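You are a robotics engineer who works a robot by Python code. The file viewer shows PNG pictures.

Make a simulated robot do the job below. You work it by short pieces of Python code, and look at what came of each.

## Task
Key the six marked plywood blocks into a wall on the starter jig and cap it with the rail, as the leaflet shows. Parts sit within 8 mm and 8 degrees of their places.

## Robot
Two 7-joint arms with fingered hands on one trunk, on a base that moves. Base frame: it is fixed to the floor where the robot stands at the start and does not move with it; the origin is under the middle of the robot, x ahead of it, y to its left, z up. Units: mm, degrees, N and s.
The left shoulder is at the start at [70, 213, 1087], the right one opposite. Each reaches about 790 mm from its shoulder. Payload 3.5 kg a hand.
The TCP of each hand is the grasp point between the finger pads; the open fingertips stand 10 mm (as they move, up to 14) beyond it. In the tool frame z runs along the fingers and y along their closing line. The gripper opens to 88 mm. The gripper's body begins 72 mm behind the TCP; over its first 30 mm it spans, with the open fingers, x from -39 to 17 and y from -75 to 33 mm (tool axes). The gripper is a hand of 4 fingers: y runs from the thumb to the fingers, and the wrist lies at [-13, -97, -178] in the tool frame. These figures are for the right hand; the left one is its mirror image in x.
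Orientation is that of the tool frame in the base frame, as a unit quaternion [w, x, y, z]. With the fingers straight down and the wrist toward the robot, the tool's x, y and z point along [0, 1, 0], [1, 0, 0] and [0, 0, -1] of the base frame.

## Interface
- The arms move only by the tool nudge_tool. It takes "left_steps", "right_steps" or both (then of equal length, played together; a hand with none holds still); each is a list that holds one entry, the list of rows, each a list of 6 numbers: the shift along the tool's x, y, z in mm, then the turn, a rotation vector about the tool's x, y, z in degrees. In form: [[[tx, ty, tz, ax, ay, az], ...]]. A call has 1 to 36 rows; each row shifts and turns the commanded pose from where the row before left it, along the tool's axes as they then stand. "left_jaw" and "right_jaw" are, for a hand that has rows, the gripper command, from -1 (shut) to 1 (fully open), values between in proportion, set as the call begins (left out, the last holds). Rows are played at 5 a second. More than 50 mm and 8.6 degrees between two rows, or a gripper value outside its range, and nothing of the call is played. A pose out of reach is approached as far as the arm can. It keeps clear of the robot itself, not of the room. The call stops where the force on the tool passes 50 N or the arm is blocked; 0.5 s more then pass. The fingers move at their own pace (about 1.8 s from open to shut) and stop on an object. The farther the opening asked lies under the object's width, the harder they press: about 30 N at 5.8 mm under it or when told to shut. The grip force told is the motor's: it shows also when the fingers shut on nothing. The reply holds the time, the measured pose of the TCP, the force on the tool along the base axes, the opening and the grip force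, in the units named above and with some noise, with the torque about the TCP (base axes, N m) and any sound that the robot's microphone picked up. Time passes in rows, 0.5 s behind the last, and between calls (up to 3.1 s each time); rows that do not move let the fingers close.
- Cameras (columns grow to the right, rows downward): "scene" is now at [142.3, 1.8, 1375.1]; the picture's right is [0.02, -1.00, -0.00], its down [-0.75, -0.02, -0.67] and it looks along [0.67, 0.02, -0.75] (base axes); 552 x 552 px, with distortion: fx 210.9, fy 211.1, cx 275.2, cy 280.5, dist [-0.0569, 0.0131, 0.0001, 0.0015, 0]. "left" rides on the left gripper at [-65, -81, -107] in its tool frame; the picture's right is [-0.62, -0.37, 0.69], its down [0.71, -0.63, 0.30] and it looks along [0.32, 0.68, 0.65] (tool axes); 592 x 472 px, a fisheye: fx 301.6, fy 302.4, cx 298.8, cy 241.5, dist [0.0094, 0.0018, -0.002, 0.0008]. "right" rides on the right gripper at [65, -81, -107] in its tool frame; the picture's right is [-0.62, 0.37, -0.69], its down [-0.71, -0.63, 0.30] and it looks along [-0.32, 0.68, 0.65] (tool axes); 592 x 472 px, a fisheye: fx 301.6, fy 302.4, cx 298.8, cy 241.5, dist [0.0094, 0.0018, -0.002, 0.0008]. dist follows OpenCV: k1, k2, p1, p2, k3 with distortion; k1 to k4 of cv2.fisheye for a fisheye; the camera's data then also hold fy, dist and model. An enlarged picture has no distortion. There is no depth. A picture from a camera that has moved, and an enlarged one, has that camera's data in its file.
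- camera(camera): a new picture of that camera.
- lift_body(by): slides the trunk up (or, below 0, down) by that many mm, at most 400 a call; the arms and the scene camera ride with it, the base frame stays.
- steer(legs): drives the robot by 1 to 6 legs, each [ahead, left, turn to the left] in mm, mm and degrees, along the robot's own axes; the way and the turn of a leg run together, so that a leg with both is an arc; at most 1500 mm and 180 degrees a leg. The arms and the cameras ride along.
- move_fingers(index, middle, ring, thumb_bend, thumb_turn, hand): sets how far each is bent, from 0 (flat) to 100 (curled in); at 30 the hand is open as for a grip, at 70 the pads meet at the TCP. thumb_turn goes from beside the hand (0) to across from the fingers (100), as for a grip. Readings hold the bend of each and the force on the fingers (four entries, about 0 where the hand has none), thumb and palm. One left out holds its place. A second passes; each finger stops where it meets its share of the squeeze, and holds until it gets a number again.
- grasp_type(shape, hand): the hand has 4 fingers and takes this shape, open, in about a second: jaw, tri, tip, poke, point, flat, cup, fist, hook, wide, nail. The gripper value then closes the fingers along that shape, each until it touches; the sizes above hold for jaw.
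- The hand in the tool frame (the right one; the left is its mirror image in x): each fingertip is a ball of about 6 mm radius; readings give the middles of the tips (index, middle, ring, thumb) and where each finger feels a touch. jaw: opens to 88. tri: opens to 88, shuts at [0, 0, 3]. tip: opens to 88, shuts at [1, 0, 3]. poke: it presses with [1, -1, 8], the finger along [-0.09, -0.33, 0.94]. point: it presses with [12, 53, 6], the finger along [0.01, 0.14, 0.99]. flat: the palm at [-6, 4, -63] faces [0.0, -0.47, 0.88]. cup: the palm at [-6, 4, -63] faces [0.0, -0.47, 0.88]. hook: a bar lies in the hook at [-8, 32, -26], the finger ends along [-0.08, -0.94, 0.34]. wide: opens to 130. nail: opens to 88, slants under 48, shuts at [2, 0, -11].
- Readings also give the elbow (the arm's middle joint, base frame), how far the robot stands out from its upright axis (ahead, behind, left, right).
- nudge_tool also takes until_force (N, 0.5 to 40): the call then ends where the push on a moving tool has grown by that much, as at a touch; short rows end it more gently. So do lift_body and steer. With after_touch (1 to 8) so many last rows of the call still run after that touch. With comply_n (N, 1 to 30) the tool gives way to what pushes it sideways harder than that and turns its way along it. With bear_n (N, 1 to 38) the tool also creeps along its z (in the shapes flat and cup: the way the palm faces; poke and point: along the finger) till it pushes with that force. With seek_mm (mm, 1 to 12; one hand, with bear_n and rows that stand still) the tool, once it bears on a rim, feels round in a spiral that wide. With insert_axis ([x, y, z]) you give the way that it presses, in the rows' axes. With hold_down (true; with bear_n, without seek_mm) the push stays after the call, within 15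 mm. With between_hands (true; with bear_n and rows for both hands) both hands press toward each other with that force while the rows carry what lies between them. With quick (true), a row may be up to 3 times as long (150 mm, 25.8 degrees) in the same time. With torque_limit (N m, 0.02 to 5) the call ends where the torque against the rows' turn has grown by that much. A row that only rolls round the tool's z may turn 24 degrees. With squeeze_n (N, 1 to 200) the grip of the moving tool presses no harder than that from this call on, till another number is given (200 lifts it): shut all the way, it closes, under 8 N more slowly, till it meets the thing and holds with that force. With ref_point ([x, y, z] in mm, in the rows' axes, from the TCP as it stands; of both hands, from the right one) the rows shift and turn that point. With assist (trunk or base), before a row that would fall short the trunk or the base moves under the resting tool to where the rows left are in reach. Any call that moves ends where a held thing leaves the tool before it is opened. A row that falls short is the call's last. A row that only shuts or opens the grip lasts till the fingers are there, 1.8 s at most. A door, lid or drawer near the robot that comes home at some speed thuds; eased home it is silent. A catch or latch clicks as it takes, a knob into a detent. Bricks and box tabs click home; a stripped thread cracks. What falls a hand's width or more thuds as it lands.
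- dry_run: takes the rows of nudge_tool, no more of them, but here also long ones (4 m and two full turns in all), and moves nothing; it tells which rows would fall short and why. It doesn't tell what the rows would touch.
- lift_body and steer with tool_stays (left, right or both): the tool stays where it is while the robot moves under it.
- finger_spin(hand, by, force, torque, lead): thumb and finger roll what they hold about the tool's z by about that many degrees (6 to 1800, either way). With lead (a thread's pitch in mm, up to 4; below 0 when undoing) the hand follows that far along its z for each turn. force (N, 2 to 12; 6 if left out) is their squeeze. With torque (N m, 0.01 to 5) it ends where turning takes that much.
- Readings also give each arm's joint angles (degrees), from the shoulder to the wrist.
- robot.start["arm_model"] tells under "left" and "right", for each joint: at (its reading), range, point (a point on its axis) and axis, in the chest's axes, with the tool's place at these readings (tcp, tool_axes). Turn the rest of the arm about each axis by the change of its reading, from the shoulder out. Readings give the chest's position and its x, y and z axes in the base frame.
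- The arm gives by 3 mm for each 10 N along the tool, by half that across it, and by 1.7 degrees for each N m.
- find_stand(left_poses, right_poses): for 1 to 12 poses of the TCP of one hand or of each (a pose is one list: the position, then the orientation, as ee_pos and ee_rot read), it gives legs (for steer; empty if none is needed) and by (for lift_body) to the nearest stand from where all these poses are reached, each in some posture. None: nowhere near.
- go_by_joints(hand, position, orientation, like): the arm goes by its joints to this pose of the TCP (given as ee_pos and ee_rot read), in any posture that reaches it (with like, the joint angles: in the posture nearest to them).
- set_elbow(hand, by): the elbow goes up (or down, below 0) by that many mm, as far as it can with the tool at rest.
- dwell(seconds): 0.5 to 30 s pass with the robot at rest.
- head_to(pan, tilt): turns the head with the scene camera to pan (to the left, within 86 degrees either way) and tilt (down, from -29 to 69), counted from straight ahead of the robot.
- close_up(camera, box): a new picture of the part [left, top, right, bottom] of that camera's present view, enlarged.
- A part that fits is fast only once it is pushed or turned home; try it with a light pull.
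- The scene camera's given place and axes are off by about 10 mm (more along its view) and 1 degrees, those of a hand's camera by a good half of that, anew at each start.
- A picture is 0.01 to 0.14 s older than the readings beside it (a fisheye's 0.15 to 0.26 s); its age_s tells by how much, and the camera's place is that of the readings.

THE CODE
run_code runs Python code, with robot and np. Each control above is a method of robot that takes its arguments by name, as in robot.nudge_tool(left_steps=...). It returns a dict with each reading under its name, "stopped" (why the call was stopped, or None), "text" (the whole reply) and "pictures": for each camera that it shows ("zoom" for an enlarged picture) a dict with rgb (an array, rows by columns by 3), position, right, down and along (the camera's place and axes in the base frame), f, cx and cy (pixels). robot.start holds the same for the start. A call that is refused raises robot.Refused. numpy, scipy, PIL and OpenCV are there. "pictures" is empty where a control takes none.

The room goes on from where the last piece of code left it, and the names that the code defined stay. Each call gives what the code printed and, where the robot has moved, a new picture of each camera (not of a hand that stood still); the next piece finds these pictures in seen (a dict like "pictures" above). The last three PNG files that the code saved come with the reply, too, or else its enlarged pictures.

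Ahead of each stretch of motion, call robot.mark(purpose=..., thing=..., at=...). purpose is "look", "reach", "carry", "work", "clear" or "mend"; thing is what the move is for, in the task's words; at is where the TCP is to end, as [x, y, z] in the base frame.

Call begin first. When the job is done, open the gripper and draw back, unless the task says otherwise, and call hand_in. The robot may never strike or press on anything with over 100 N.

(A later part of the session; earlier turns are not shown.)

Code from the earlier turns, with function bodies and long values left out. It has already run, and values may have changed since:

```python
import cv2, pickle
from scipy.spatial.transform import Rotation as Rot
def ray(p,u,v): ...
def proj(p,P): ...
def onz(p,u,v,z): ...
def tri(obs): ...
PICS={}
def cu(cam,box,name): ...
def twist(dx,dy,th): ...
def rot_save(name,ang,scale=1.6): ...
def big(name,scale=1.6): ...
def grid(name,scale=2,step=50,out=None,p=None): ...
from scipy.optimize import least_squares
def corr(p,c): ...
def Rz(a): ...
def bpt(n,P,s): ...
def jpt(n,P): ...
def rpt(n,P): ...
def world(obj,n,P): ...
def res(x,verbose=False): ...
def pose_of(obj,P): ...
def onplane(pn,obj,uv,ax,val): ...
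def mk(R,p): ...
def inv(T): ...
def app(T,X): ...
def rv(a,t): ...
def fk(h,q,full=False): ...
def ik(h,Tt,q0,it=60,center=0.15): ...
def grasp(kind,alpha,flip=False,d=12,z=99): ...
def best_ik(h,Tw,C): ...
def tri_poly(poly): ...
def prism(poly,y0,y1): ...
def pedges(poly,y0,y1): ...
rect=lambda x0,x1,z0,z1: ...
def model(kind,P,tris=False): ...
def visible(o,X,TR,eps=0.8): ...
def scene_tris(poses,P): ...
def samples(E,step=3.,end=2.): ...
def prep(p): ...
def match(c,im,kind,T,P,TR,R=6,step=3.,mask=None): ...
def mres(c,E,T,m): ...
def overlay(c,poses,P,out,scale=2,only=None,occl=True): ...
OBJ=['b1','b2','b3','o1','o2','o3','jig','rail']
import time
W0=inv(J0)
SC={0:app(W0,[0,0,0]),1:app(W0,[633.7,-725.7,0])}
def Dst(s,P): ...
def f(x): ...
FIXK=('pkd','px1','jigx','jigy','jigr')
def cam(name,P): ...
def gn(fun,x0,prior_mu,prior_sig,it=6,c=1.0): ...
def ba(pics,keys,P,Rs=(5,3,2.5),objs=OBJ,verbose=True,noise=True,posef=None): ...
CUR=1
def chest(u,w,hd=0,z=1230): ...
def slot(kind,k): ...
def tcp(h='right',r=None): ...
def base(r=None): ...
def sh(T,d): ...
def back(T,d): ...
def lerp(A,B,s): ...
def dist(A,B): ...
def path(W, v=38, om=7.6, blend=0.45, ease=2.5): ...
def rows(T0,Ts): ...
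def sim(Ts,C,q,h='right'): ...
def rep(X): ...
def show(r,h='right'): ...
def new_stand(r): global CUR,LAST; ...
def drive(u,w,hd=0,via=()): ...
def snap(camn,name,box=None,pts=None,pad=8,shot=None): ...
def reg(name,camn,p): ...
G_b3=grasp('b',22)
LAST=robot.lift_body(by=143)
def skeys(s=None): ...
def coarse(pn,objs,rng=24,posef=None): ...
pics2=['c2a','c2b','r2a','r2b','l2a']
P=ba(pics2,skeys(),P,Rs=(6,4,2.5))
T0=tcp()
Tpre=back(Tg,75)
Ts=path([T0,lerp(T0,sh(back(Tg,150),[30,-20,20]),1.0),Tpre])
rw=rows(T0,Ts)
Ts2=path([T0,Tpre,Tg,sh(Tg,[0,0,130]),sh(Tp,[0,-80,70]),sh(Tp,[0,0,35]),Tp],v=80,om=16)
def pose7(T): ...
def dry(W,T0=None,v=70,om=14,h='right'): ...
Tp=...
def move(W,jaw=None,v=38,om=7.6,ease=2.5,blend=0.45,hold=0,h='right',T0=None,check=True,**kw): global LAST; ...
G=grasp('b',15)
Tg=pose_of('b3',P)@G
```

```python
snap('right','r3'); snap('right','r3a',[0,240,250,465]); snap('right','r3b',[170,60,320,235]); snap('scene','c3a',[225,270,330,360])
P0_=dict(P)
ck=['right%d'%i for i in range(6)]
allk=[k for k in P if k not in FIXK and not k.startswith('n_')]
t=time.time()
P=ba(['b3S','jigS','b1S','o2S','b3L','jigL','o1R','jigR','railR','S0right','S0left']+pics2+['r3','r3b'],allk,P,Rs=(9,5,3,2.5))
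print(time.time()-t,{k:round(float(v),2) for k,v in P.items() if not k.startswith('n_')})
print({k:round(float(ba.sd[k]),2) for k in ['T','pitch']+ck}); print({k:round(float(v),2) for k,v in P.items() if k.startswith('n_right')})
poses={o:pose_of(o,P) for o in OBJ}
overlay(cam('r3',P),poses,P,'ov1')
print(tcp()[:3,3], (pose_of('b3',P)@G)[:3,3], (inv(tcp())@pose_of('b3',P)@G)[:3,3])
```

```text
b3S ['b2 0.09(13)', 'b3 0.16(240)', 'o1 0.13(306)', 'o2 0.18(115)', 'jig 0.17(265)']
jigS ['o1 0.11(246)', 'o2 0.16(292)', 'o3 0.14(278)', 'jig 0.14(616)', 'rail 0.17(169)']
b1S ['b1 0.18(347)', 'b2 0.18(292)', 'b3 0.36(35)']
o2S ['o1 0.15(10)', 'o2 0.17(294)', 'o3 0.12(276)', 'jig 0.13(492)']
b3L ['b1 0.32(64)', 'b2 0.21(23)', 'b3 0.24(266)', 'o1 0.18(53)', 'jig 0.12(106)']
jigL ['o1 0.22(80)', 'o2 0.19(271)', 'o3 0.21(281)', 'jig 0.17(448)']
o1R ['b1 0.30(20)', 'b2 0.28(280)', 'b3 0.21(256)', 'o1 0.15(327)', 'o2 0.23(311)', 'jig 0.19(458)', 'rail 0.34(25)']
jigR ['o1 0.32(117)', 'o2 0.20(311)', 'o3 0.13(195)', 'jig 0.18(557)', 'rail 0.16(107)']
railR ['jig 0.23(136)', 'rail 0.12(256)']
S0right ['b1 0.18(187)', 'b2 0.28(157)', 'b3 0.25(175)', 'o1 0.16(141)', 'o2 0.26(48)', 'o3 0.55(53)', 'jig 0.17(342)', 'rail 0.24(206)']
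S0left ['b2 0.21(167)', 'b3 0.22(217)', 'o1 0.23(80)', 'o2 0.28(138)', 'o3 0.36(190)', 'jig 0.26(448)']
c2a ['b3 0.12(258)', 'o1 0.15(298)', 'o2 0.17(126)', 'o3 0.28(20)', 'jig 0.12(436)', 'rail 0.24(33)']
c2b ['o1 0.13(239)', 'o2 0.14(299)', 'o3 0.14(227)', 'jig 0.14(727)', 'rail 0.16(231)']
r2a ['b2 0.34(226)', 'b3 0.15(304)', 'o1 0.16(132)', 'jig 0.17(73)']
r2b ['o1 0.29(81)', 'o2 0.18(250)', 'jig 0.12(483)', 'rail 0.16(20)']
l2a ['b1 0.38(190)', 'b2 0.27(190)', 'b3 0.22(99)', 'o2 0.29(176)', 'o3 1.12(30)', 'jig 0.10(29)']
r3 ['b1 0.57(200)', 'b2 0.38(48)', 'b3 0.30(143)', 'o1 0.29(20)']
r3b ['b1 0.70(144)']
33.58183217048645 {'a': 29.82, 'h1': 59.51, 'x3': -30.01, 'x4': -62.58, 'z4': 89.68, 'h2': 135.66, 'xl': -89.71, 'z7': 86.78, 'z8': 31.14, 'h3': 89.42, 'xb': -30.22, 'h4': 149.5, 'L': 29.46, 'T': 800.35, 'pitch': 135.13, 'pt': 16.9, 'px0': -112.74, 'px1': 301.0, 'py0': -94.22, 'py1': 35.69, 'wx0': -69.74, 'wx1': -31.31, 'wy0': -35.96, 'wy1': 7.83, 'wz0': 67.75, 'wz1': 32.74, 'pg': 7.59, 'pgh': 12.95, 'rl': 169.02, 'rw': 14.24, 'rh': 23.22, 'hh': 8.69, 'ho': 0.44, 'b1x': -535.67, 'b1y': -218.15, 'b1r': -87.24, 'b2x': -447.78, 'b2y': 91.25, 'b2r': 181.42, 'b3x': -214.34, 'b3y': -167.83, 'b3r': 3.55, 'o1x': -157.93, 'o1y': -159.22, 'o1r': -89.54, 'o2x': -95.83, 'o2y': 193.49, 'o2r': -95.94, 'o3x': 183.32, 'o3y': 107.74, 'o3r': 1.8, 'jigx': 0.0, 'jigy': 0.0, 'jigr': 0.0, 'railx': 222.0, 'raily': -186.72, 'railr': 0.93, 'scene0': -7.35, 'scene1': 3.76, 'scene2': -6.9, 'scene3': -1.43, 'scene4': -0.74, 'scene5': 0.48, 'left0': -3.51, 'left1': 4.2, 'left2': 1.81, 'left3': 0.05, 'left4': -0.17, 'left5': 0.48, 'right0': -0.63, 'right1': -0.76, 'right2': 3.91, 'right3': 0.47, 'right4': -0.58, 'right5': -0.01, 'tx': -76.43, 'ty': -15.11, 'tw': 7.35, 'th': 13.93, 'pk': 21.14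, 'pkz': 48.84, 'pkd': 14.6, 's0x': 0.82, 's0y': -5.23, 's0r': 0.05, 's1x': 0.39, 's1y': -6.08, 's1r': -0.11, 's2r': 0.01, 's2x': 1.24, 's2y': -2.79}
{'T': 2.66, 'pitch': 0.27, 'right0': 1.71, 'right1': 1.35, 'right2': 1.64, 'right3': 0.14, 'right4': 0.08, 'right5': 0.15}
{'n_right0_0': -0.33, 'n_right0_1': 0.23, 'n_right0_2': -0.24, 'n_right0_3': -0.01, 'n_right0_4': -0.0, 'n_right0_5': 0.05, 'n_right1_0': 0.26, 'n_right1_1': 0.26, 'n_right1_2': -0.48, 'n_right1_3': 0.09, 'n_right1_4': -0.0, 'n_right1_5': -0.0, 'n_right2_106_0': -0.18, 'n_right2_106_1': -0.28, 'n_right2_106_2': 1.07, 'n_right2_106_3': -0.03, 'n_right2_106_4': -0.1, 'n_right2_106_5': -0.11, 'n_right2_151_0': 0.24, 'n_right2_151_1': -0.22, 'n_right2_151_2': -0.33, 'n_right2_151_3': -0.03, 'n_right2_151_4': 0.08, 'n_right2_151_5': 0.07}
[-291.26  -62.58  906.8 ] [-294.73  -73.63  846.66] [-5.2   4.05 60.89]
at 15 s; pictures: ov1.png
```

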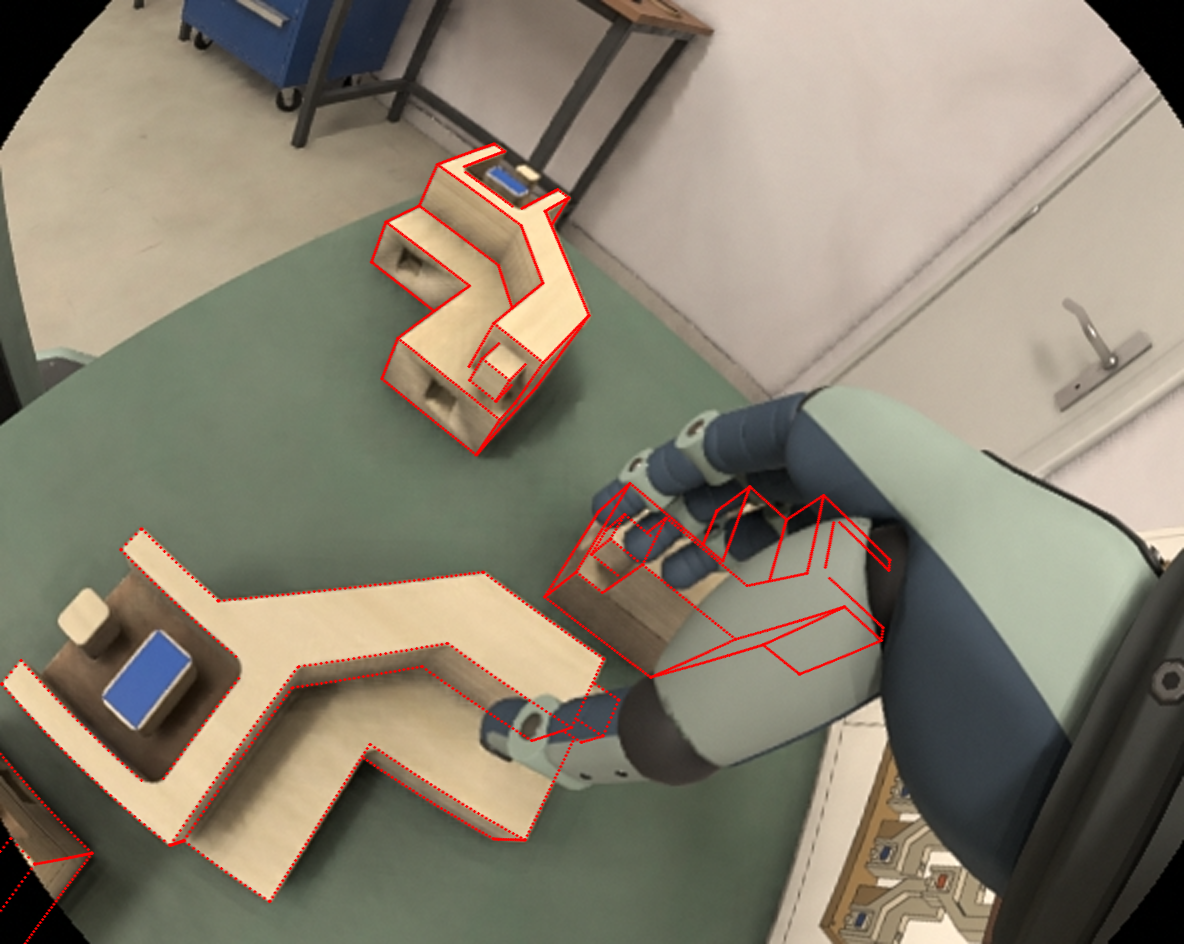

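```python
P['px1']=307.5; P['pkd']=15.
def grasp(kind,alpha,flip=False,d=12,z=101):
    s=1 if kind=='b' else -1
    a=np.radians(alpha); zt=np.array([0,np.cos(a),-np.sin(a)]); yt=np.array([-1.,0,0])*(-1 if flip else 1)
    return mk(np.stack([np.cross(yt,zt),yt,zt],1),[(P['x4']+P['xl'])/2*s,-P['L']+d,z])
def slot(kind,k): return mk(np.eye(3),[k*P['pitch']+(0 if kind=='b' else P['tx']),-15+(0 if kind=='b' else -30),P['T']+P['pt']+(0 if kind=='b' else P['h2'])])
def grip(jaw,n=1,h='right',**kw):
    global LAST
    LAST=robot.nudge_tool(**{h+'_steps':[[[0.]*6]*n],h+'_jaw':jaw},**kw); show(LAST,h); return LAST
G=grasp('b',15); Tg=pose_of('b3',P)@G
robot.mark(purpose='reach',thing='first blue block',at=rep(Tg[:3,3]))
r=move([back(Tg,30),Tg],v=14)
if r and not r['stopped'] and dist(tcp(),Tg)[0]<3.5 and np.linalg.norm(r['right_force'])<4: grip(-1)
```

```text
t 16.9 stop: None | tcp [-296.68  -72.49  847.2 ] F [-0.47 -0.19  0.4 ] Tq [ 0.03 -0.05  0.01] w 55.8 gf 0.1
  fingers [0.0, 0.0, 0.1, 0.0, 0.0, 0.1] tips [[5.2, 33.0, 3.0], [-8.8, 32.8, 3.1], [-23.0, 33.5, 0.0], [-0.3, -33.9, 2.9]] q [77.9, -5.8, 23.1, 24.6, -30.4, -62.2, -58.1] chest z 1227.9
   ["right joints allow a turn about the tool's z of: [70.0, 0.0]"]
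  rows 7 err to goal [-0.09 -0.75 -0.07] 0.16
t 19.2 stop: None | tcp [-296.82  -72.31  846.8 ] F [-0.2  -0.55  0.2 ] Tq [0.01 0.08 0.08] w 17.8 gf 30.1
  fingers [15.7, 8.1, 4.7, 0.0, 29.0, 0.0] tips [[4.3, 15.9, 2.9], [-9.2, 15.9, 3.1], [-22.7, 15.1, 0.1], [0.7, -18.7, 1.2]] q [77.9, -5.7, 23.1, 24.5, -30.5, -62.3, -58.2] chest z 1227.8
   ['left_mean force: [0.06, 0.16, -0.11]', 'right_mean force: [0.1, 0.07, 0.0]', 'right_touch: [[4.3, 13.1, 3.2], [-9.7, 12.0, 3.5], [-22.9, 11.8, 1.2], [1.6, -15.0, 2.1]]', "right joints allow a turn about the tool's z of: [70.0, 0.0]"]
at 19 s; pictures: scene, right
```

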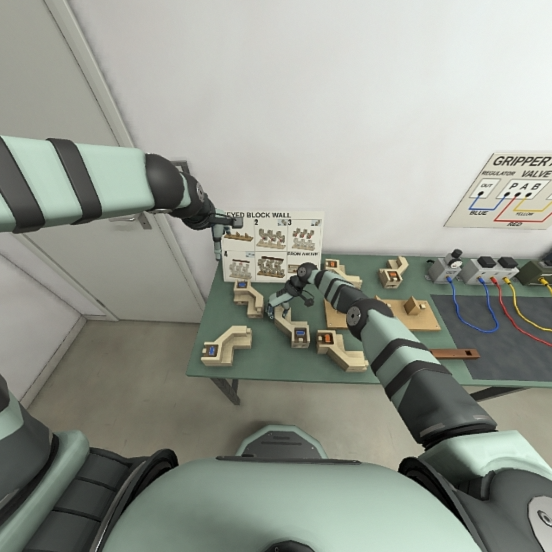

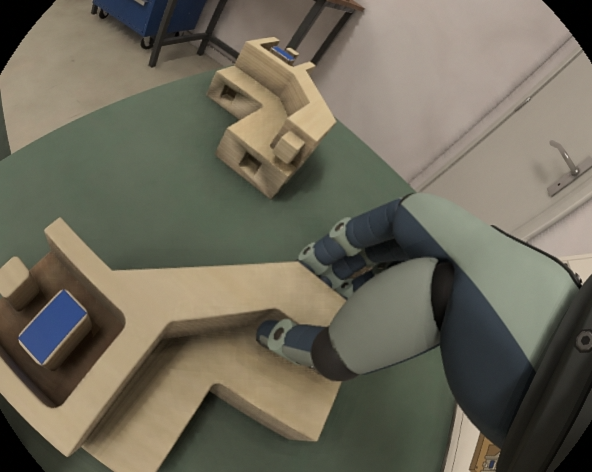

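```python
def dT(T,x,ctr):
    R=Rot.from_rotvec(np.radians(x[3:])).as_matrix(); return mk(R,ctr-R@ctr+x[:3])@T
def fit(pns,kind,T,others={},Rs=(10,6,4,2.5),sig=(10,10,10,5,5,5),v=True,cams=None):
    E=model(kind,P); cs={pn:(cams or {}).get(pn) or cam(pn,P) for pn in pns}
    ctr=app(T,E.reshape(-1,3).mean(0)); x=np.zeros(6)
    for R in Rs:
        Tc=dT(T,x,ctr); TR=scene_tris({kind+'_':Tc,**others},P); M=[]
        for pn in pns:
            m=match(cs[pn],prep(PICS[pn]),kind,Tc,P,TR,R=R,step=2.5)
            if m: M.append((pn,m))
        f=lambda x:np.concatenate([mres(cs[pn],E,dT(T,x,ctr),m)/0.5 for pn,m in M])
        x,sd=gn(f,x,np.zeros(6),np.array(sig,float),it=8,c=max(1.2,R/1.5))
    Tc=dT(T,x,ctr)
    if v: print('fit',kind,'dx',x,'sd',sd,[(pn,len(m['I']),m['nvis'],round(float(np.median(np.abs(mres(cs[pn],E,Tc,m)))),2)) for pn,m in M])
    return Tc
def pp(T,ref=None):
    if ref is not None: return 'd %s rot %s'%(T[:3,3]-ref[:3,3],np.degrees(Rot.from_matrix(T[:3,:3]@ref[:3,:3].T).as_rotvec()))
    return 'p %s rot %s'%(T[:3,3],np.degrees(Rot.from_matrix(T[:3,:3]).as_rotvec()))
snap('right','r4')
Tb=fit(['r4'],'b',pose_of('b3',P)); print(pp(Tb,pose_of('b3',P)))
H=inv(tcp())@Tb; H0=H.copy()
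OBJ.remove('b3')
robot.mark(purpose='carry',thing='first blue block',at=rep((slot('b',0)@G)[:3,3]))
T0=tcp(); r=move([sh(T0,[0,0,40]),sh(T0,[0,-10,85])],v=16)
snap('right','r5'); Tb=fit(['r5'],'b',tcp()@H,Rs=(16,10,6,4,2.5)); H=inv(tcp())@Tb; print('in hand change',pp(H,H0))
overlay(cam('r5',P),{'b':Tb},P,'ov1')
```

```text
fit b dx [ 1.14  0.61  0.81 -0.06 -0.12 -1.7 ] sd [0.05 0.05 0.12 0.11 0.14 0.05] [('r4', 301, 376, 0.17)]
d [-1.39 -0.64  0.99] rot [-0.06 -0.12 -1.7 ]
t 21.3 stop: None | tcp [-297.1   -79.29  933.  ] F [-0.12  0.08 -3.5 ] Tq [0.06 0.16 0.01] w 17.1 gf 29.5
  fingers [17.2, 11.5, 1.9, 0.0, 25.8, 0.0] tips [[2.8, 13.7, 2.7], [-9.2, 15.9, 3.1], [-23.4, 12.0, -1.6], [-0.8, -17.9, 2.1]] q [98.3, -3.7, 16.4, 49.2, -39.6, -53.0, -48.3] chest z 1228.2
   ['right_touch: [[1.1, 12.0, 1.9], [-9.0, 13.0, 3.5], [-22.4, 7.8, 0.0], [-1.4, -15.3, 1.1]]', "right joints allow a turn about the tool's z of: [70.0, -10.0]"]
  rows 8 err to goal [-0.28  3.02  1.2 ] 0.25
fit b dx [-2.36  2.39 -6.99 15.04  4.34 -7.08] sd [0.05 0.04 0.11 0.12 0.17 0.05] [('r5', 372, 429, 0.17)]
in hand change d [-12.09  14.25  30.29] rot [ -5.16 -15.28   5.93]
at 21 s; pictures: scene, right, ov1.png
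```

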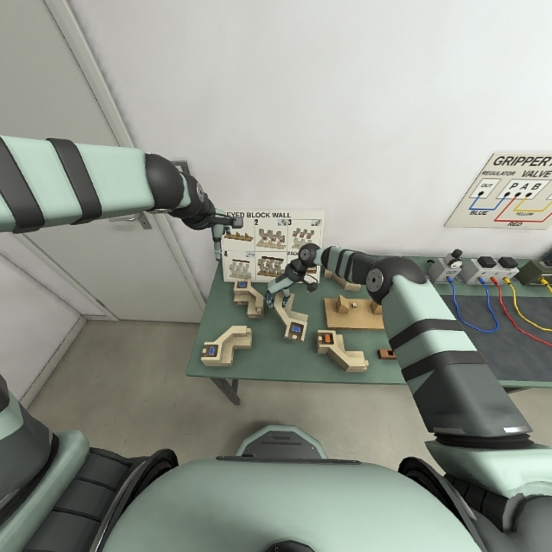

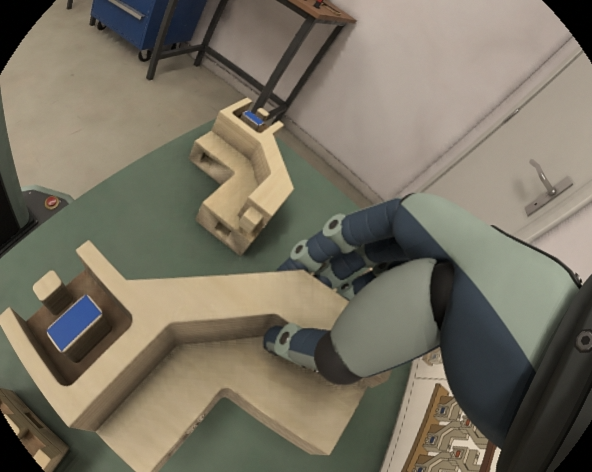

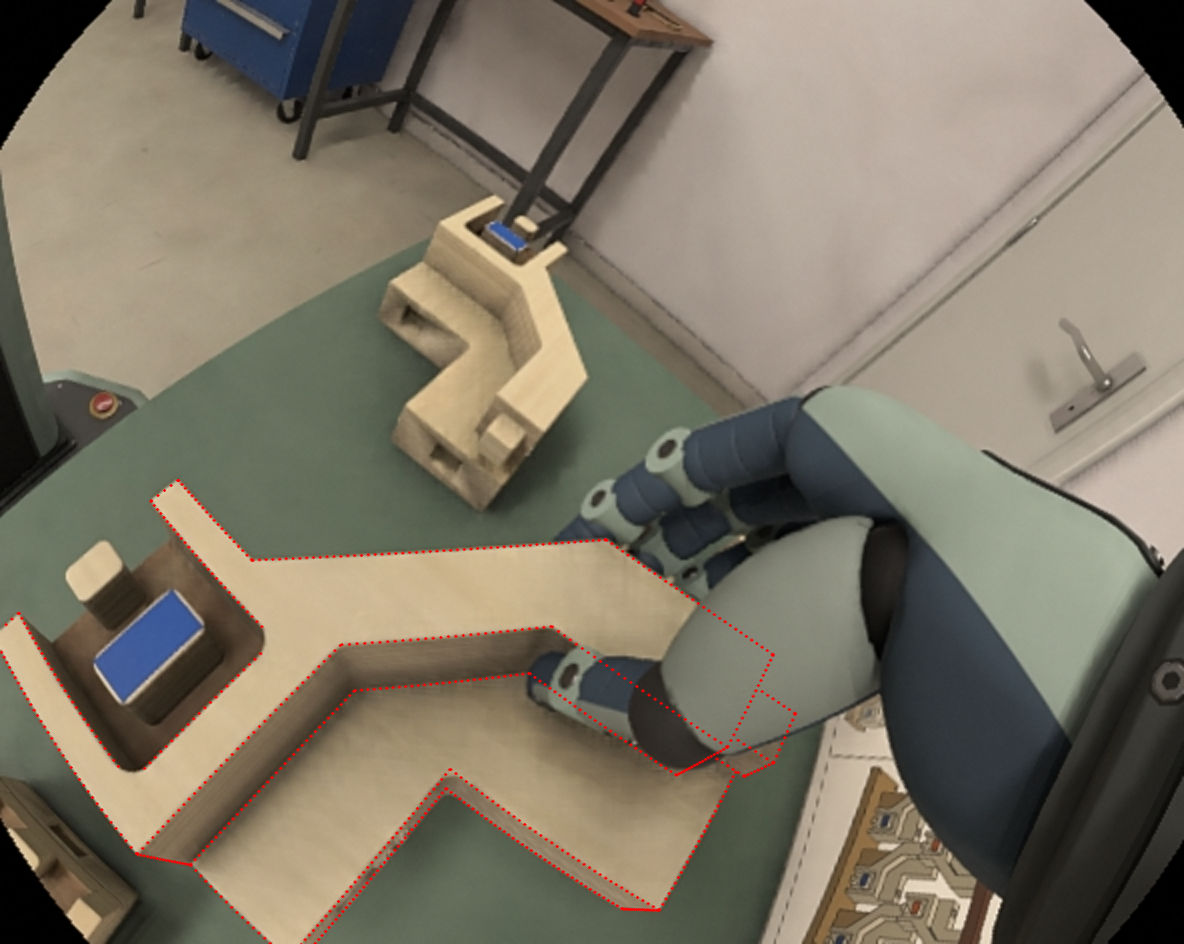

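```python
print('before',app(inv(H0),[[4.3, 13.1, 3.2], [-9.7, 12.0, 3.5], [-22.9, 11.8, 1.2], [1.6, -15.0, 2.1]]))
print('after',app(inv(H),LAST['right_touch']))
print(pp(Tb), 'lowest',app(Tb,model('b',P).reshape(-1,3))[:,2].min())
snap('right','r5b'); Tb2=fit(['r5b'],'b',Tb,Rs=(8,4,2.5)); print(pp(Tb2,Tb))
print(robot.camera(camera='right')['text'][:300])
```

```text
before [[-90.86 -14.35  93.35]
 [-90.16 -10.43 106.82]
 [-90.34  -9.23 120.16]
 [-62.85 -14.61  97.04]]
after [[-89.15 -16.84  91.6 ]
 [-91.13 -10.31  99.28]
 [-87.95  -6.75 113.29]
 [-62.6  -17.35  98.44]]
p [-230.39 -172.7   885.12] rot [-75.1    6.92  -1.03] lowest 854.3643137955496
fit b dx [ 0.   -0.    0.    0.01  0.01 -0.  ] sd [0.05 0.04 0.11 0.12 0.17 0.04] [('r5b', 373, 429, 0.17)]
d [-0.    0.   -0.02] rot [ 0.01  0.01 -0.  ]
taken
at 21 s; pictures: none, as the robot has not moved
```

```python
def Cnow(r=None):
    r=r or LAST; U,_,Vt=np.linalg.svd(np.array(r['chest axes']).T); return Dst(CUR,P)@mk(U@Vt,r['chest position'])
q=np.array(LAST['right_joint angles']); T0=tcp(); print(dist(Cnow()@fk('right',q),T0))
for al in (0,8):
  for du in (-40,20,80):
    for dw in (600,640,680):
        B=base()[:2,3]; Tu=grasp('b',al); Tu[:3,3]=[B[0]+du,B[1]+dw,1015]
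        Ts=path([T0,Tu,sh(Tu,[0,0,-97])],v=50,om=9,ease=1); qq,wo=sim(Ts,Cnow(),q)
        print(al,du,dw,qq.round(),wo,dry([Tu,sh(Tu,[0,0,-97])])[:110])
```

```text
(np.float64(3.787338145672515), np.float64(0.13195682074838277))
0 -40 600 [  86.  -17.   -7.   73.  -60.   69. -142.] [0.  0.  5.9] 9 rows: every row is in reach
0 -40 640 [  85.  -13.   -2.   64.  -50.   60. -134.] [0.  0.  9.7] 9 rows: every row is in reach
0 -40 680 [  81.  -11.    0.   50.  -42.   51. -127.] [ 0.   0.  11.8] 9 rows: every row is in reach
0 20 600 [  83.   -5.   -5.   73.  -78.   60. -161.] [0.  0.  3.9] 9 rows: every row is in reach
0 20 640 [  84.   -7.   -7.   65.  -64.   58. -143.] [ 0.   0.  14.1] 9 rows: every row is in reach
0 20 680 [  81.   -5.   -4.   53.  -53.   51. -132.] [ 0.   0.  14.4] 9 rows: every row is in reach
0 80 600 [  81.    8.    2.   75.  -83.   45. -171.] [2.5 0.7 0. ] 9 rows: right hand would fall short: row 8 (row 8: joint 5, 7 at its end (1 is at the shoulder); short by 5.0 
0 80 640 [  82.    3.   -4.   65.  -74.   50. -153.] [0.  0.  8.4] 9 rows: every row is in reach
0 80 680 [  80.    2.   -6.   53.  -63.   48. -137.] [ 0.   0.  16.2] 9 rows: every row is in reach
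8 -40 600 [  92.  -13.    1.   80.  -52.   61. -137.] [0.  0.  9.7] 9 rows: every row is in reach
8 -40 640 [  90.  -11.    4.   70.  -44.   53. -130.] [ 0.   0.  12.1] 9 rows: every row is in reach
8 -40 680 [  86.  -10.    5.   57.  -38.   45. -123.] [ 0.   0.  12.6] 9 rows: every row is in reach
8 20 600 [  90.   -5.   -3.   82.  -68.   56. -150.] [ 0.  0. 14.] 9 rows: every row is in reach
8 20 640 [  90.   -5.   -2.   73.  -57.   52. -137.] [ 0.   0.  14.3] 9 rows: every row is in reach
8 20 680 [  87.   -4.   -0.   61.  -48.   45. -127.] [ 0.   0.  14.7] 9 rows: every row is in reach
8 80 600 [  89.    7.    0.   83.  -75.   45. -161.] [0.  0.  8.4] 9 rows: every row is in reach
8 80 640 [  89.    4.   -4.   73.  -67.   46. -145.] [ 0.  0. 16.] 9 rows: every row is in reach
8 80 680 [  87.    3.   -4.   61.  -58.   42. -132.] [ 0.   0.  16.5] 9 rows: every row is in reach
at 21 s; pictures: scene
```

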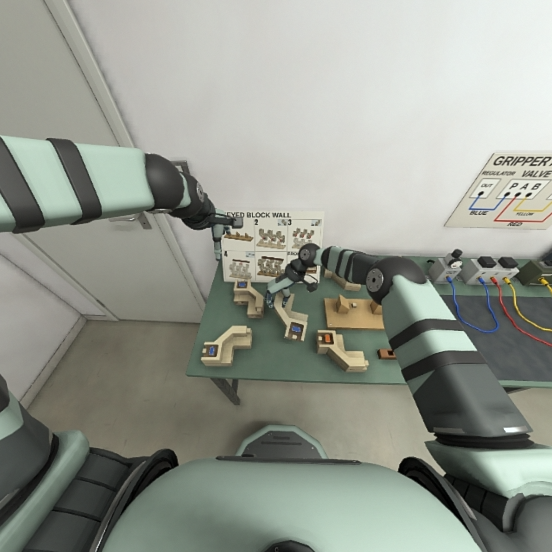

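```python
B=base()[:2,3]; T0=tcp(); Tu=grasp('b',8); Tu[:3,3]=[B[0]+50,B[1]+655,1020]
robot.mark(purpose='carry',thing='first blue block',at=rep((slot('b',2)@G)[:3,3]))
r=move([sh(lerp(T0,Tu,0.4),[0,0,25]),Tu],v=25,om=6.5)
snap('right','r6'); Tb=fit(['r6'],'b',tcp()@H,Rs=(24,16,10,6,4,2.5),sig=(15,15,15,10,10,10)); H1=H.copy(); H=inv(tcp())@Tb; print('in hand change',pp(H,H1),'vs grasp',pp(H,H0)); print(pp(Tb))
print('contacts',app(inv(H),LAST['right_touch']))
overlay(cam('r6',P),{'b':Tb},P,'ov1')
```

```text
t 25.8 stop: None | tcp [-214.67   50.71 1022.5 ] F [ 0.48 -0.92 -3.2 ] Tq [-0.04  0.07 -0.05] w 16.1 gf 30.0
  fingers [15.7, 7.7, 3.5, 0.1, 26.6, 0.0] tips [[1.3, 13.2, 2.4], [-10.5, 12.9, 2.6], [-22.3, 9.1, 0.4], [2.8, -13.9, 1.7]] q [108.9, -7.5, -10.4, 88.5, -62.1, 52.3, -130.9] chest z 1228.0
   ['right_touch: [[0.7, 9.5, 2.4], [-10.5, 9.9, 2.4], [-20.7, 6.8, -0.4], [1.1, -11.8, 2.0]]', "right joints allow a turn about the tool's z of: [130.0, -30.0]"]
  rows 17 err to goal [ 0.25 -1.19  2.5 ] 0.48
fit b dx [ -1.41  -8.7    0.4  -16.83  -3.46  -1.32] sd [0.16 0.32 0.12 0.24 0.13 0.4 ] [('r6', 126, 384, 0.67)]
in hand change d [ 11.08  -4.67 -33.61] rot [ 1.83 16.81 -3.32] vs grasp d [-1.01  9.58 -3.33] rot [-2.86  1.56  3.08]
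p [-149.33   76.13  925.76] rot [5.8  5.39 1.85]
contacts [[-84.14 -11.12  90.01]
 [-85.46  -8.49 100.82]
 [-83.37  -8.94 111.63]
 [-62.93 -12.28  91.69]]
at 26 s; pictures: scene, right, ov1.png
```

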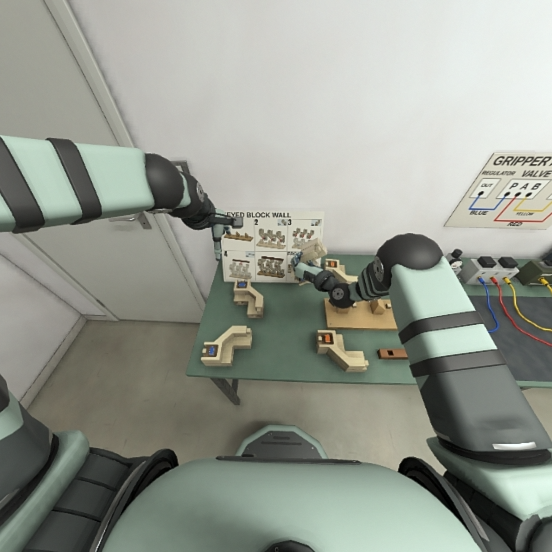

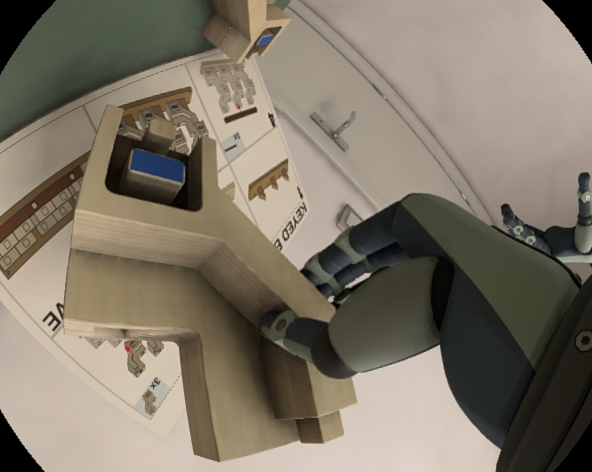

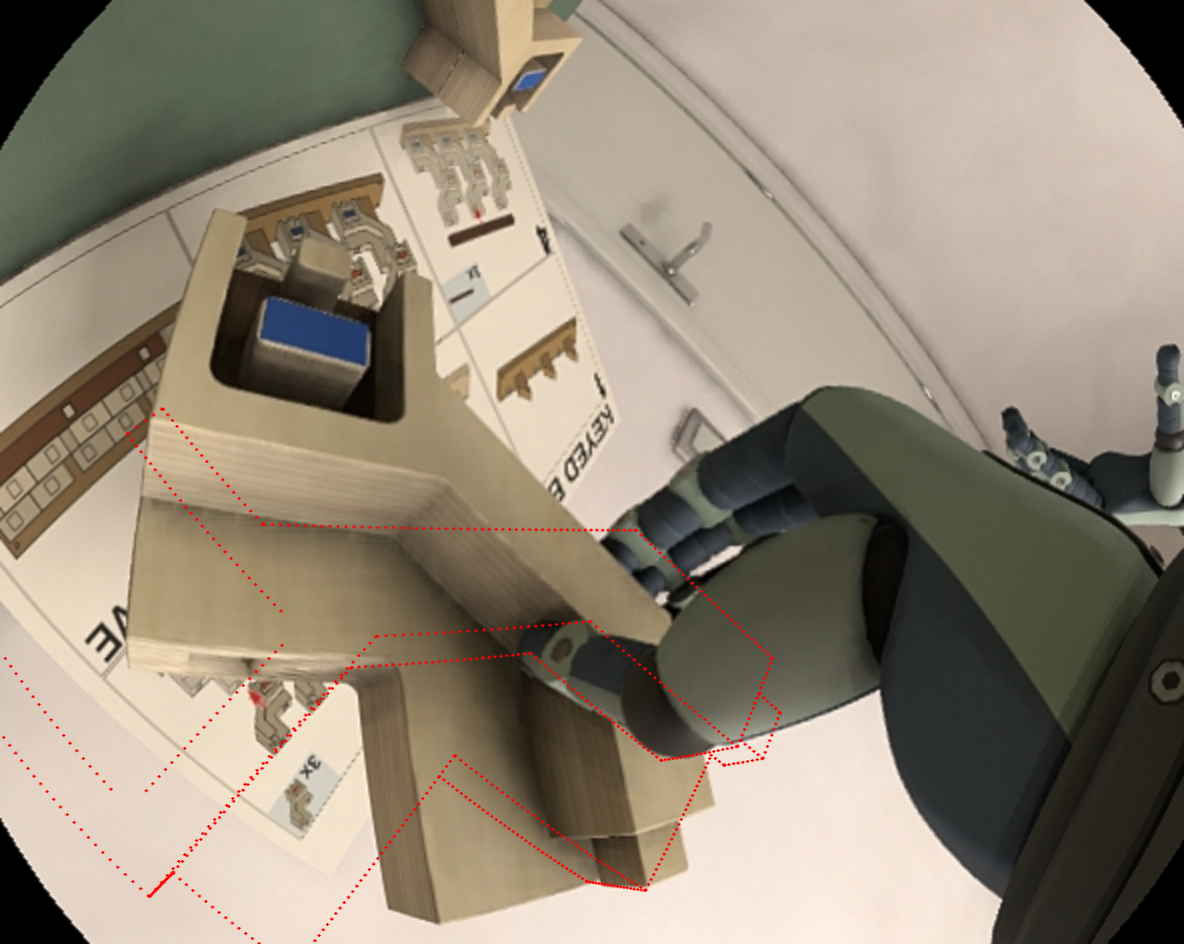

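```python
def pnp(pn,kind,d,T,scale=2):
    c=cam(pn,P); X=np.array([bpt(n,P,1 if kind=='b' else -1) for n in d]); uv=(np.array(list(d.values()))+.5)/scale-.5; ctr=app(T,X.mean(0))
    s=least_squares(lambda x:(proj(c,app(dT(T,x,ctr),X))-uv).ravel(),np.zeros(6),loss='soft_l1'); print('pnp rms',np.sqrt((s.fun**2).mean())); return dT(T,s.x,ctr)
Tb=pnp('r6','b',dict(F1=(216,210),F0=(431,281),F2=(150,418),F3=(448,483),F8=(437,375),M2=(140,497),M3=(395,540),B2=(128,637),B4=(440,924),T4=(388,908),F5=(631,833),F6=(714,803),M5=(553,838)),Tb)
Tb=fit(['r6'],'b',Tb,Rs=(5,3,2.5)); H=inv(tcp())@Tb; print('vs grasp',pp(H,H0)); print(pp(Tb))
print('contacts',app(inv(H),LAST['right_touch'])); print('tips',app(inv(H),LAST['right_fingertips'])); print(inv(H))
print('lowest',app(Tb,model('b',P).reshape(-1,3))[:,2].min())
overlay(cam('r6',P),{'b':Tb},P,'ov1')
snap('scene','c6',[280,220,360,310]); overlay(cam('c6',P),{'b':Tb},P,'ov2')
```

```text
pnp rms 1.0163744705437714
fit b dx [ 0.18 -0.7  -0.26 -0.22 -0.08 -0.22] sd [0.05 0.08 0.05 0.13 0.06 0.12] [('r6', 431, 459, 0.33)]
vs grasp d [10.27 93.03 -6.11] rot [-3.59  5.14 49.61]
p [-232.83   72.21  915.2 ] rot [ 1.88 51.15 -6.6 ]
contacts [[-75.72 -20.14  74.88]
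 [-84.71 -18.92  81.45]
 [-90.8  -20.2   90.55]
 [-62.11 -18.24  91.17]]
tips [[-77.56 -20.62  71.65]
 [-86.58 -19.06  79.1 ]
 [-93.47 -19.48  89.63]
 [-59.48 -18.5   91.79]]
[[  0.78  -0.62   0.02 -70.38]
 [ -0.11  -0.11   0.99 -21.39]
 [ -0.61  -0.77  -0.16  83.03]
 [  0.     0.     0.     1.  ]]
lowest 891.414503669492
at 26 s; pictures: ov1.png, ov2.png
```

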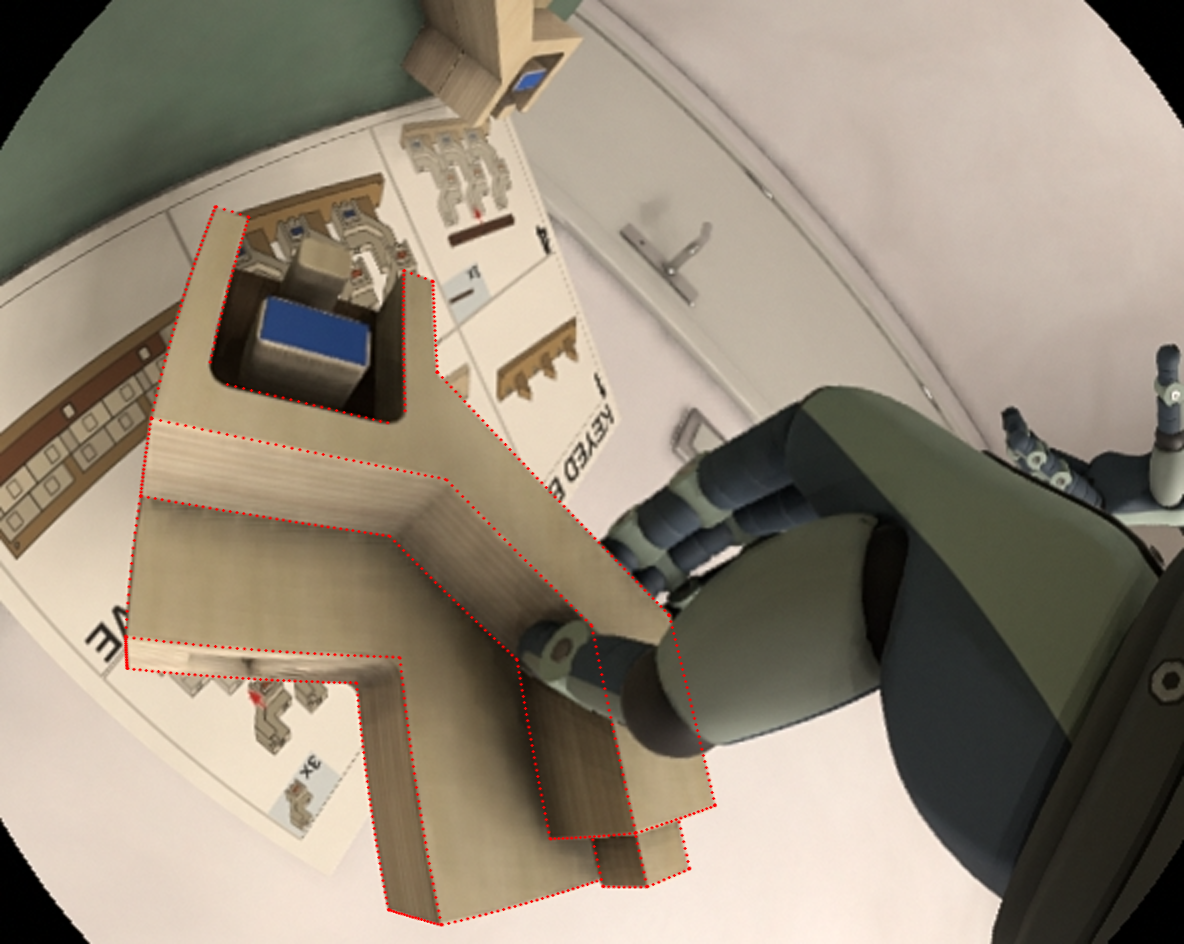

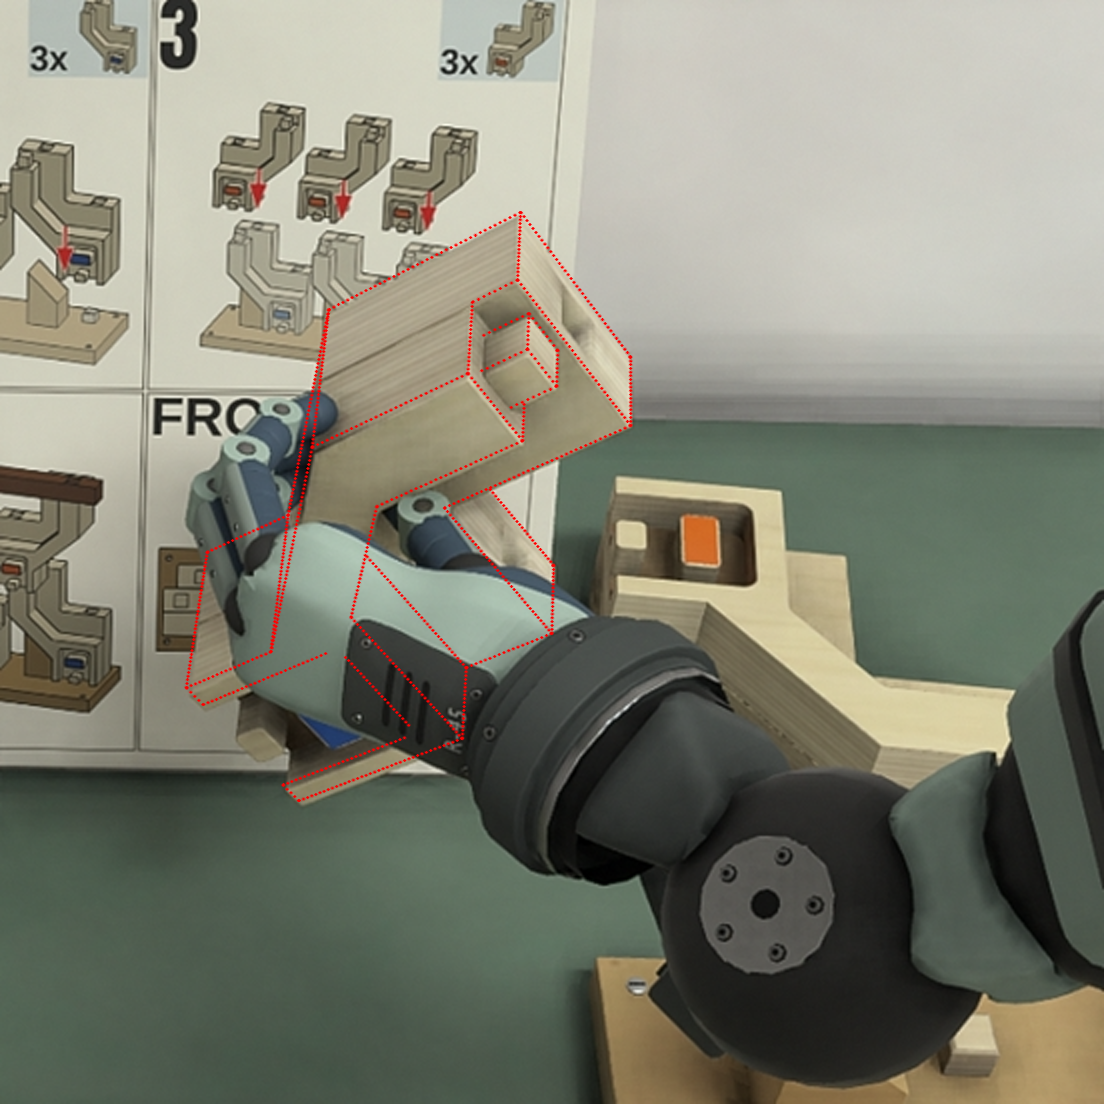

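```python
q=np.array(LAST['right_joint angles']); T0=tcp(); B=base()[:2,3]; Gn=inv(H)
for du in (50,120,190):
    for dw in (540,600,650):
        Tu=Gn.copy(); Tu[:3,3]=[B[0]+du,B[1]+dw,950]
        Ts=path([T0,Tu,sh(Tu,[0,0,-50])],v=50,om=9,ease=1); qq,wo=sim(Ts,Cnow(),q)
        print(du,dw,qq.round(),wo,dry([Tu,sh(Tu,[0,0,-50])])[:110])
print((slot('b',2)@Gn)[:3,3],B)
X=app(Tb,model('b',P).reshape(-1,3)); print(X.min(0),X.max(0))
print('left',tcp('left')[:3,3])
```

```text
50 540 [ 111.  -15.    6.  109.  -11.   52. -145.] [0.  0.  6.4] 5 rows: every row is in reach
50 600 [ 108.  -15.    2.   96.  -13.   41. -143.] [0. 0. 6.] 5 rows: every row is in reach
50 650 [ 105.  -16.   -2.   82.  -14.   32. -139.] [0.  0.  5.9] 5 rows: every row is in reach
120 540 [ 108.  -15.  -13.  111.  -38.   53. -157.] [0.  0.  6.6] 5 rows: every row is in reach
120 600 [ 107.  -14.  -13.   98.  -31.   43. -148.] [0.  0.  7.5] 5 rows: every row is in reach
120 650 [ 104.  -13.  -15.   85.  -28.   35. -142.] [0.  0.  8.4] 5 rows: every row is in reach
190 540 [ 102.  -11.  -29.  109.  -62.   51. -171.] [0.1 0.2 0. ] 5 rows: every row is in reach
190 600 [ 102.  -11.  -28.   96.  -49.   44. -155.] [ 0.   0.  11.7] 5 rows: every row is in reach
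190 650 [ 100.  -10.  -28.   83.  -43.   37. -145.] [ 0.   0.  12.6] 5 rows: every row is in reach
[199.88 -36.39 900.28] [-264.92 -603.11]
[-254.72   35.81  891.41] [-132.4   104.06 1078.82]
left [-432.09  -68.   1182.4 ]
at 26 s; pictures: scene
```

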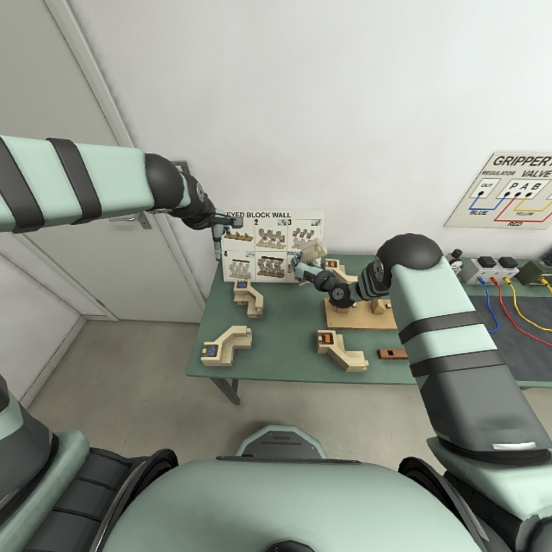

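```python
robot.mark(purpose='carry',thing='first blue block',at=rep((slot('b',2)@Gn)[:3,3]))
r=drive(70,-622)
snap('right','r7'); Tb=fit(['r7'],'b',tcp()@H,Rs=(10,6,4,2.5)); H1=H.copy(); H=inv(tcp())@Tb; print('in hand change',pp(H,H1)); print(pp(Tb))
print('contacts',app(inv(H),LAST['right_touch']))
```

```text
[[-23.8, -334.6, 0.0]] -> [  66.73 -619.57] hd 1.038122316164774
t 28.6 stop: None | tcp [ 123.49   33.26 1022.5 ] F [-0.28 -0.16 -3.  ] Tq [-0.07  0.06 -0.01] w 15.1 gf 29.9
  fingers [13.0, 8.5, 5.9, 0.0, 26.9, 0.0] tips [[5.9, 12.3, 2.9], [-9.1, 14.2, 3.6], [-23.5, 11.0, 0.4], [-0.5, -14.8, 2.0]] q [108.9, -7.5, -10.4, 88.5, -62.1, 52.3, -131.0] chest z 1228.4
   ['right_touch: [[6.1, 9.1, 2.7], [-10.0, 11.1, 2.5], [-21.6, 8.1, -0.3], [-0.6, -12.4, 2.5]]']
fit b dx [-0.09 -2.45  2.38 -5.39 -5.52 -3.  ] sd [0.08 0.13 0.09 0.16 0.08 0.2 ] [('r7', 237, 516, 0.83)]
in hand change d [ 3.09 -8.71 -8.15] rot [ 3.71  5.33 -5.14]
p [114.17  46.61 913.23] rot [ -1.18  45.16 -11.79]
contacts [[-69.88 -20.91  73.46]
 [-82.81 -20.9   83.26]
 [-88.82 -22.77  93.84]
 [-59.86 -17.28  93.3 ]]
at 29 s; pictures: scene, right, left
```

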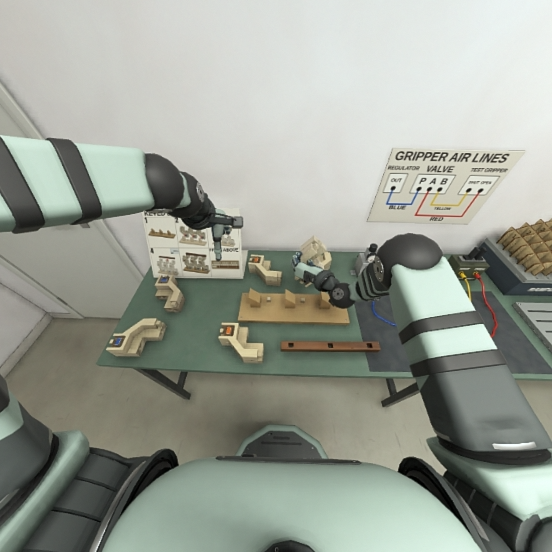

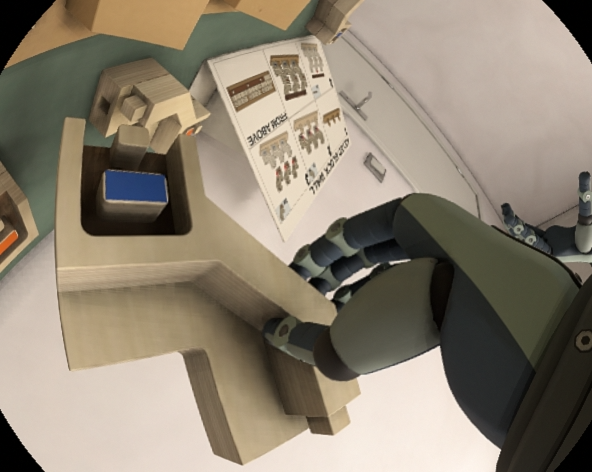

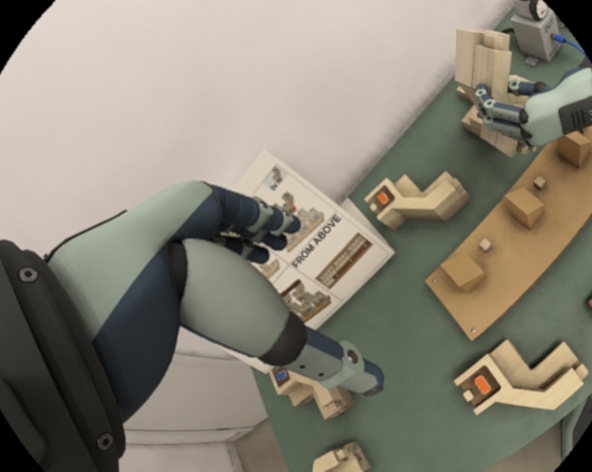

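```python
def gradmaps(pn,s):
    p=PICS[pn]; k='g%g'%s
    if k not in p:
        im=cv2.GaussianBlur(p['rgb'].astype(np.float32),(0,0),1.0); gx=cv2.Sobel(im,cv2.CV_32F,1,0)/8; gy=cv2.Sobel(im,cv2.CV_32F,0,1)/8
        a,b,c=(gx*gx).sum(2),(gy*gy).sum(2),(gx*gy).sum(2); m=np.sqrt(a+b)+1e-6; w=np.minimum(m,10)/m**2
        p[k]=cv2.GaussianBlur(np.stack([a*w,b*w,c*w],2),(0,0),s)
    return p[k]
def search(pn,kind,T,ctr,rot=14,tr=4,n=2500,seed=0,top=6):
    rng=np.random.default_rng(seed); c=cam(pn,P); E=model(kind,P); I,S=samples(E,5.); Xo=E[I,0]*(1-S[:,None])+E[I,1]*S[:,None]
    d=E[I,1]-E[I,0]; d/=np.linalg.norm(d,axis=1)[:,None]
    v=visible(c['position'],app(T,Xo),scene_tris({kind:T},P)); Xo,d=Xo[v],d[v]
    def score(x,g):
        Tc=dT(T,x,ctr); uv=proj(c,app(Tc,Xo)); t=proj(c,app(Tc,Xo+d))-uv; t/=np.linalg.norm(t,axis=1)[:,None]+1e-9
        u=uv.round().astype(int); ok=(u[:,0]>=0)&(u[:,0]<g.shape[1])&(u[:,1]>=0)&(u[:,1]<g.shape[0]); G_=g[u[ok,1],u[ok,0]]; nx,ny=-t[ok,1],t[ok,0]
        return (G_[:,0]*nx*nx+G_[:,1]*ny*ny+2*G_[:,2]*nx*ny-0.3*(G_[:,0]+G_[:,1])).sum()
    sg=np.array([tr]*3+[rot]*3,float); X=rng.normal(size=(n,6))*sg; X[0]=0
    for s,k in ((7,.35),(5,.2),(3.5,.12),(2.5,.07),(1.5,.04),(1.5,0)):
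        g=gradmaps(pn,s); sc_=np.array([score(x,g) for x in X]); o=np.argsort(-sc_)[:25]; X=X[o]
        if k: X=np.vstack([X,np.repeat(X,30,0)+rng.normal(size=(750,6))*sg*k])
    return dT(T,X[0],ctr)
def inhand(kind,name,wide=True,ov='ov1',others={}):
    global H,Tb
    snap('right',name); T=tcp()@H
    if wide: T=search(name,kind,T,tcp()[:3,3])
    Tb=fit([name],kind,T,others=others,Rs=(6,4,2.5)); H1=H.copy(); H=inv(tcp())@Tb
    print('in-hand turn',np.degrees(Rot.from_matrix(H[:3,:3]@H1[:3,:3].T).as_rotvec()),'| block',pp(Tb))
    if LAST.get('right_touch') is not None:
        tt=[t for t in LAST['right_touch'] if t is not None and len(t)==3]
        if tt: print('contacts',app(inv(H),tt).round(1).tolist())
    print('tips',app(inv(H),LAST['right_fingertips']).round(1).tolist())
    if ov: overlay(cam(name,P),{kind:Tb,**others},P,ov)
snap('scene','c7',[205,250,390,375]); coarse('c7',['jig','o1','o2','rail'])
snap('left','l7')
P=ba(['c7','l7'],skeys(),P,Rs=(6,4,2.5),objs=['jig','o1','o2','rail']); print([round(P[k],2) for k in skeys()], base()[:2,3])
t=time.time(); inhand('b','r7'); print(time.time()-t)
```

```text
coarse 0.0 -2.0 0
c7 ['jig 0.14(669)', 'o1 0.17(357)', 'o2 0.15(338)', 'rail 0.14(336)']
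l7 ['jig 0.25(343)', 'o1 0.33(180)', 'o2 0.19(207)']
[np.float64(1.71), np.float64(-5.76), np.float64(0.06)] [  67.19 -622.6 ]
fit b dx [ 0.04  0.05 -0.14  0.39  0.09 -0.14] sd [0.05 0.08 0.04 0.08 0.04 0.1 ] [('r7', 484, 514, 0.31)]
in-hand turn [-6.58 -0.02 -5.94] | block p [125.19  42.41 913.32] rot [-3.54 39.92 -4.85]
contacts [[-72.9, -19.5, 71.4], [-84.8, -19.1, 82.4], [-90.0, -21.2, 93.4], [-60.8, -18.3, 90.3]]
tips [[-75.5, -19.4, 69.4], [-86.6, -18.2, 79.6], [-93.4, -20.5, 92.9], [-58.9, -18.7, 91.8]]
2.8464620113372803
at 29 s; pictures: ov1.png
```

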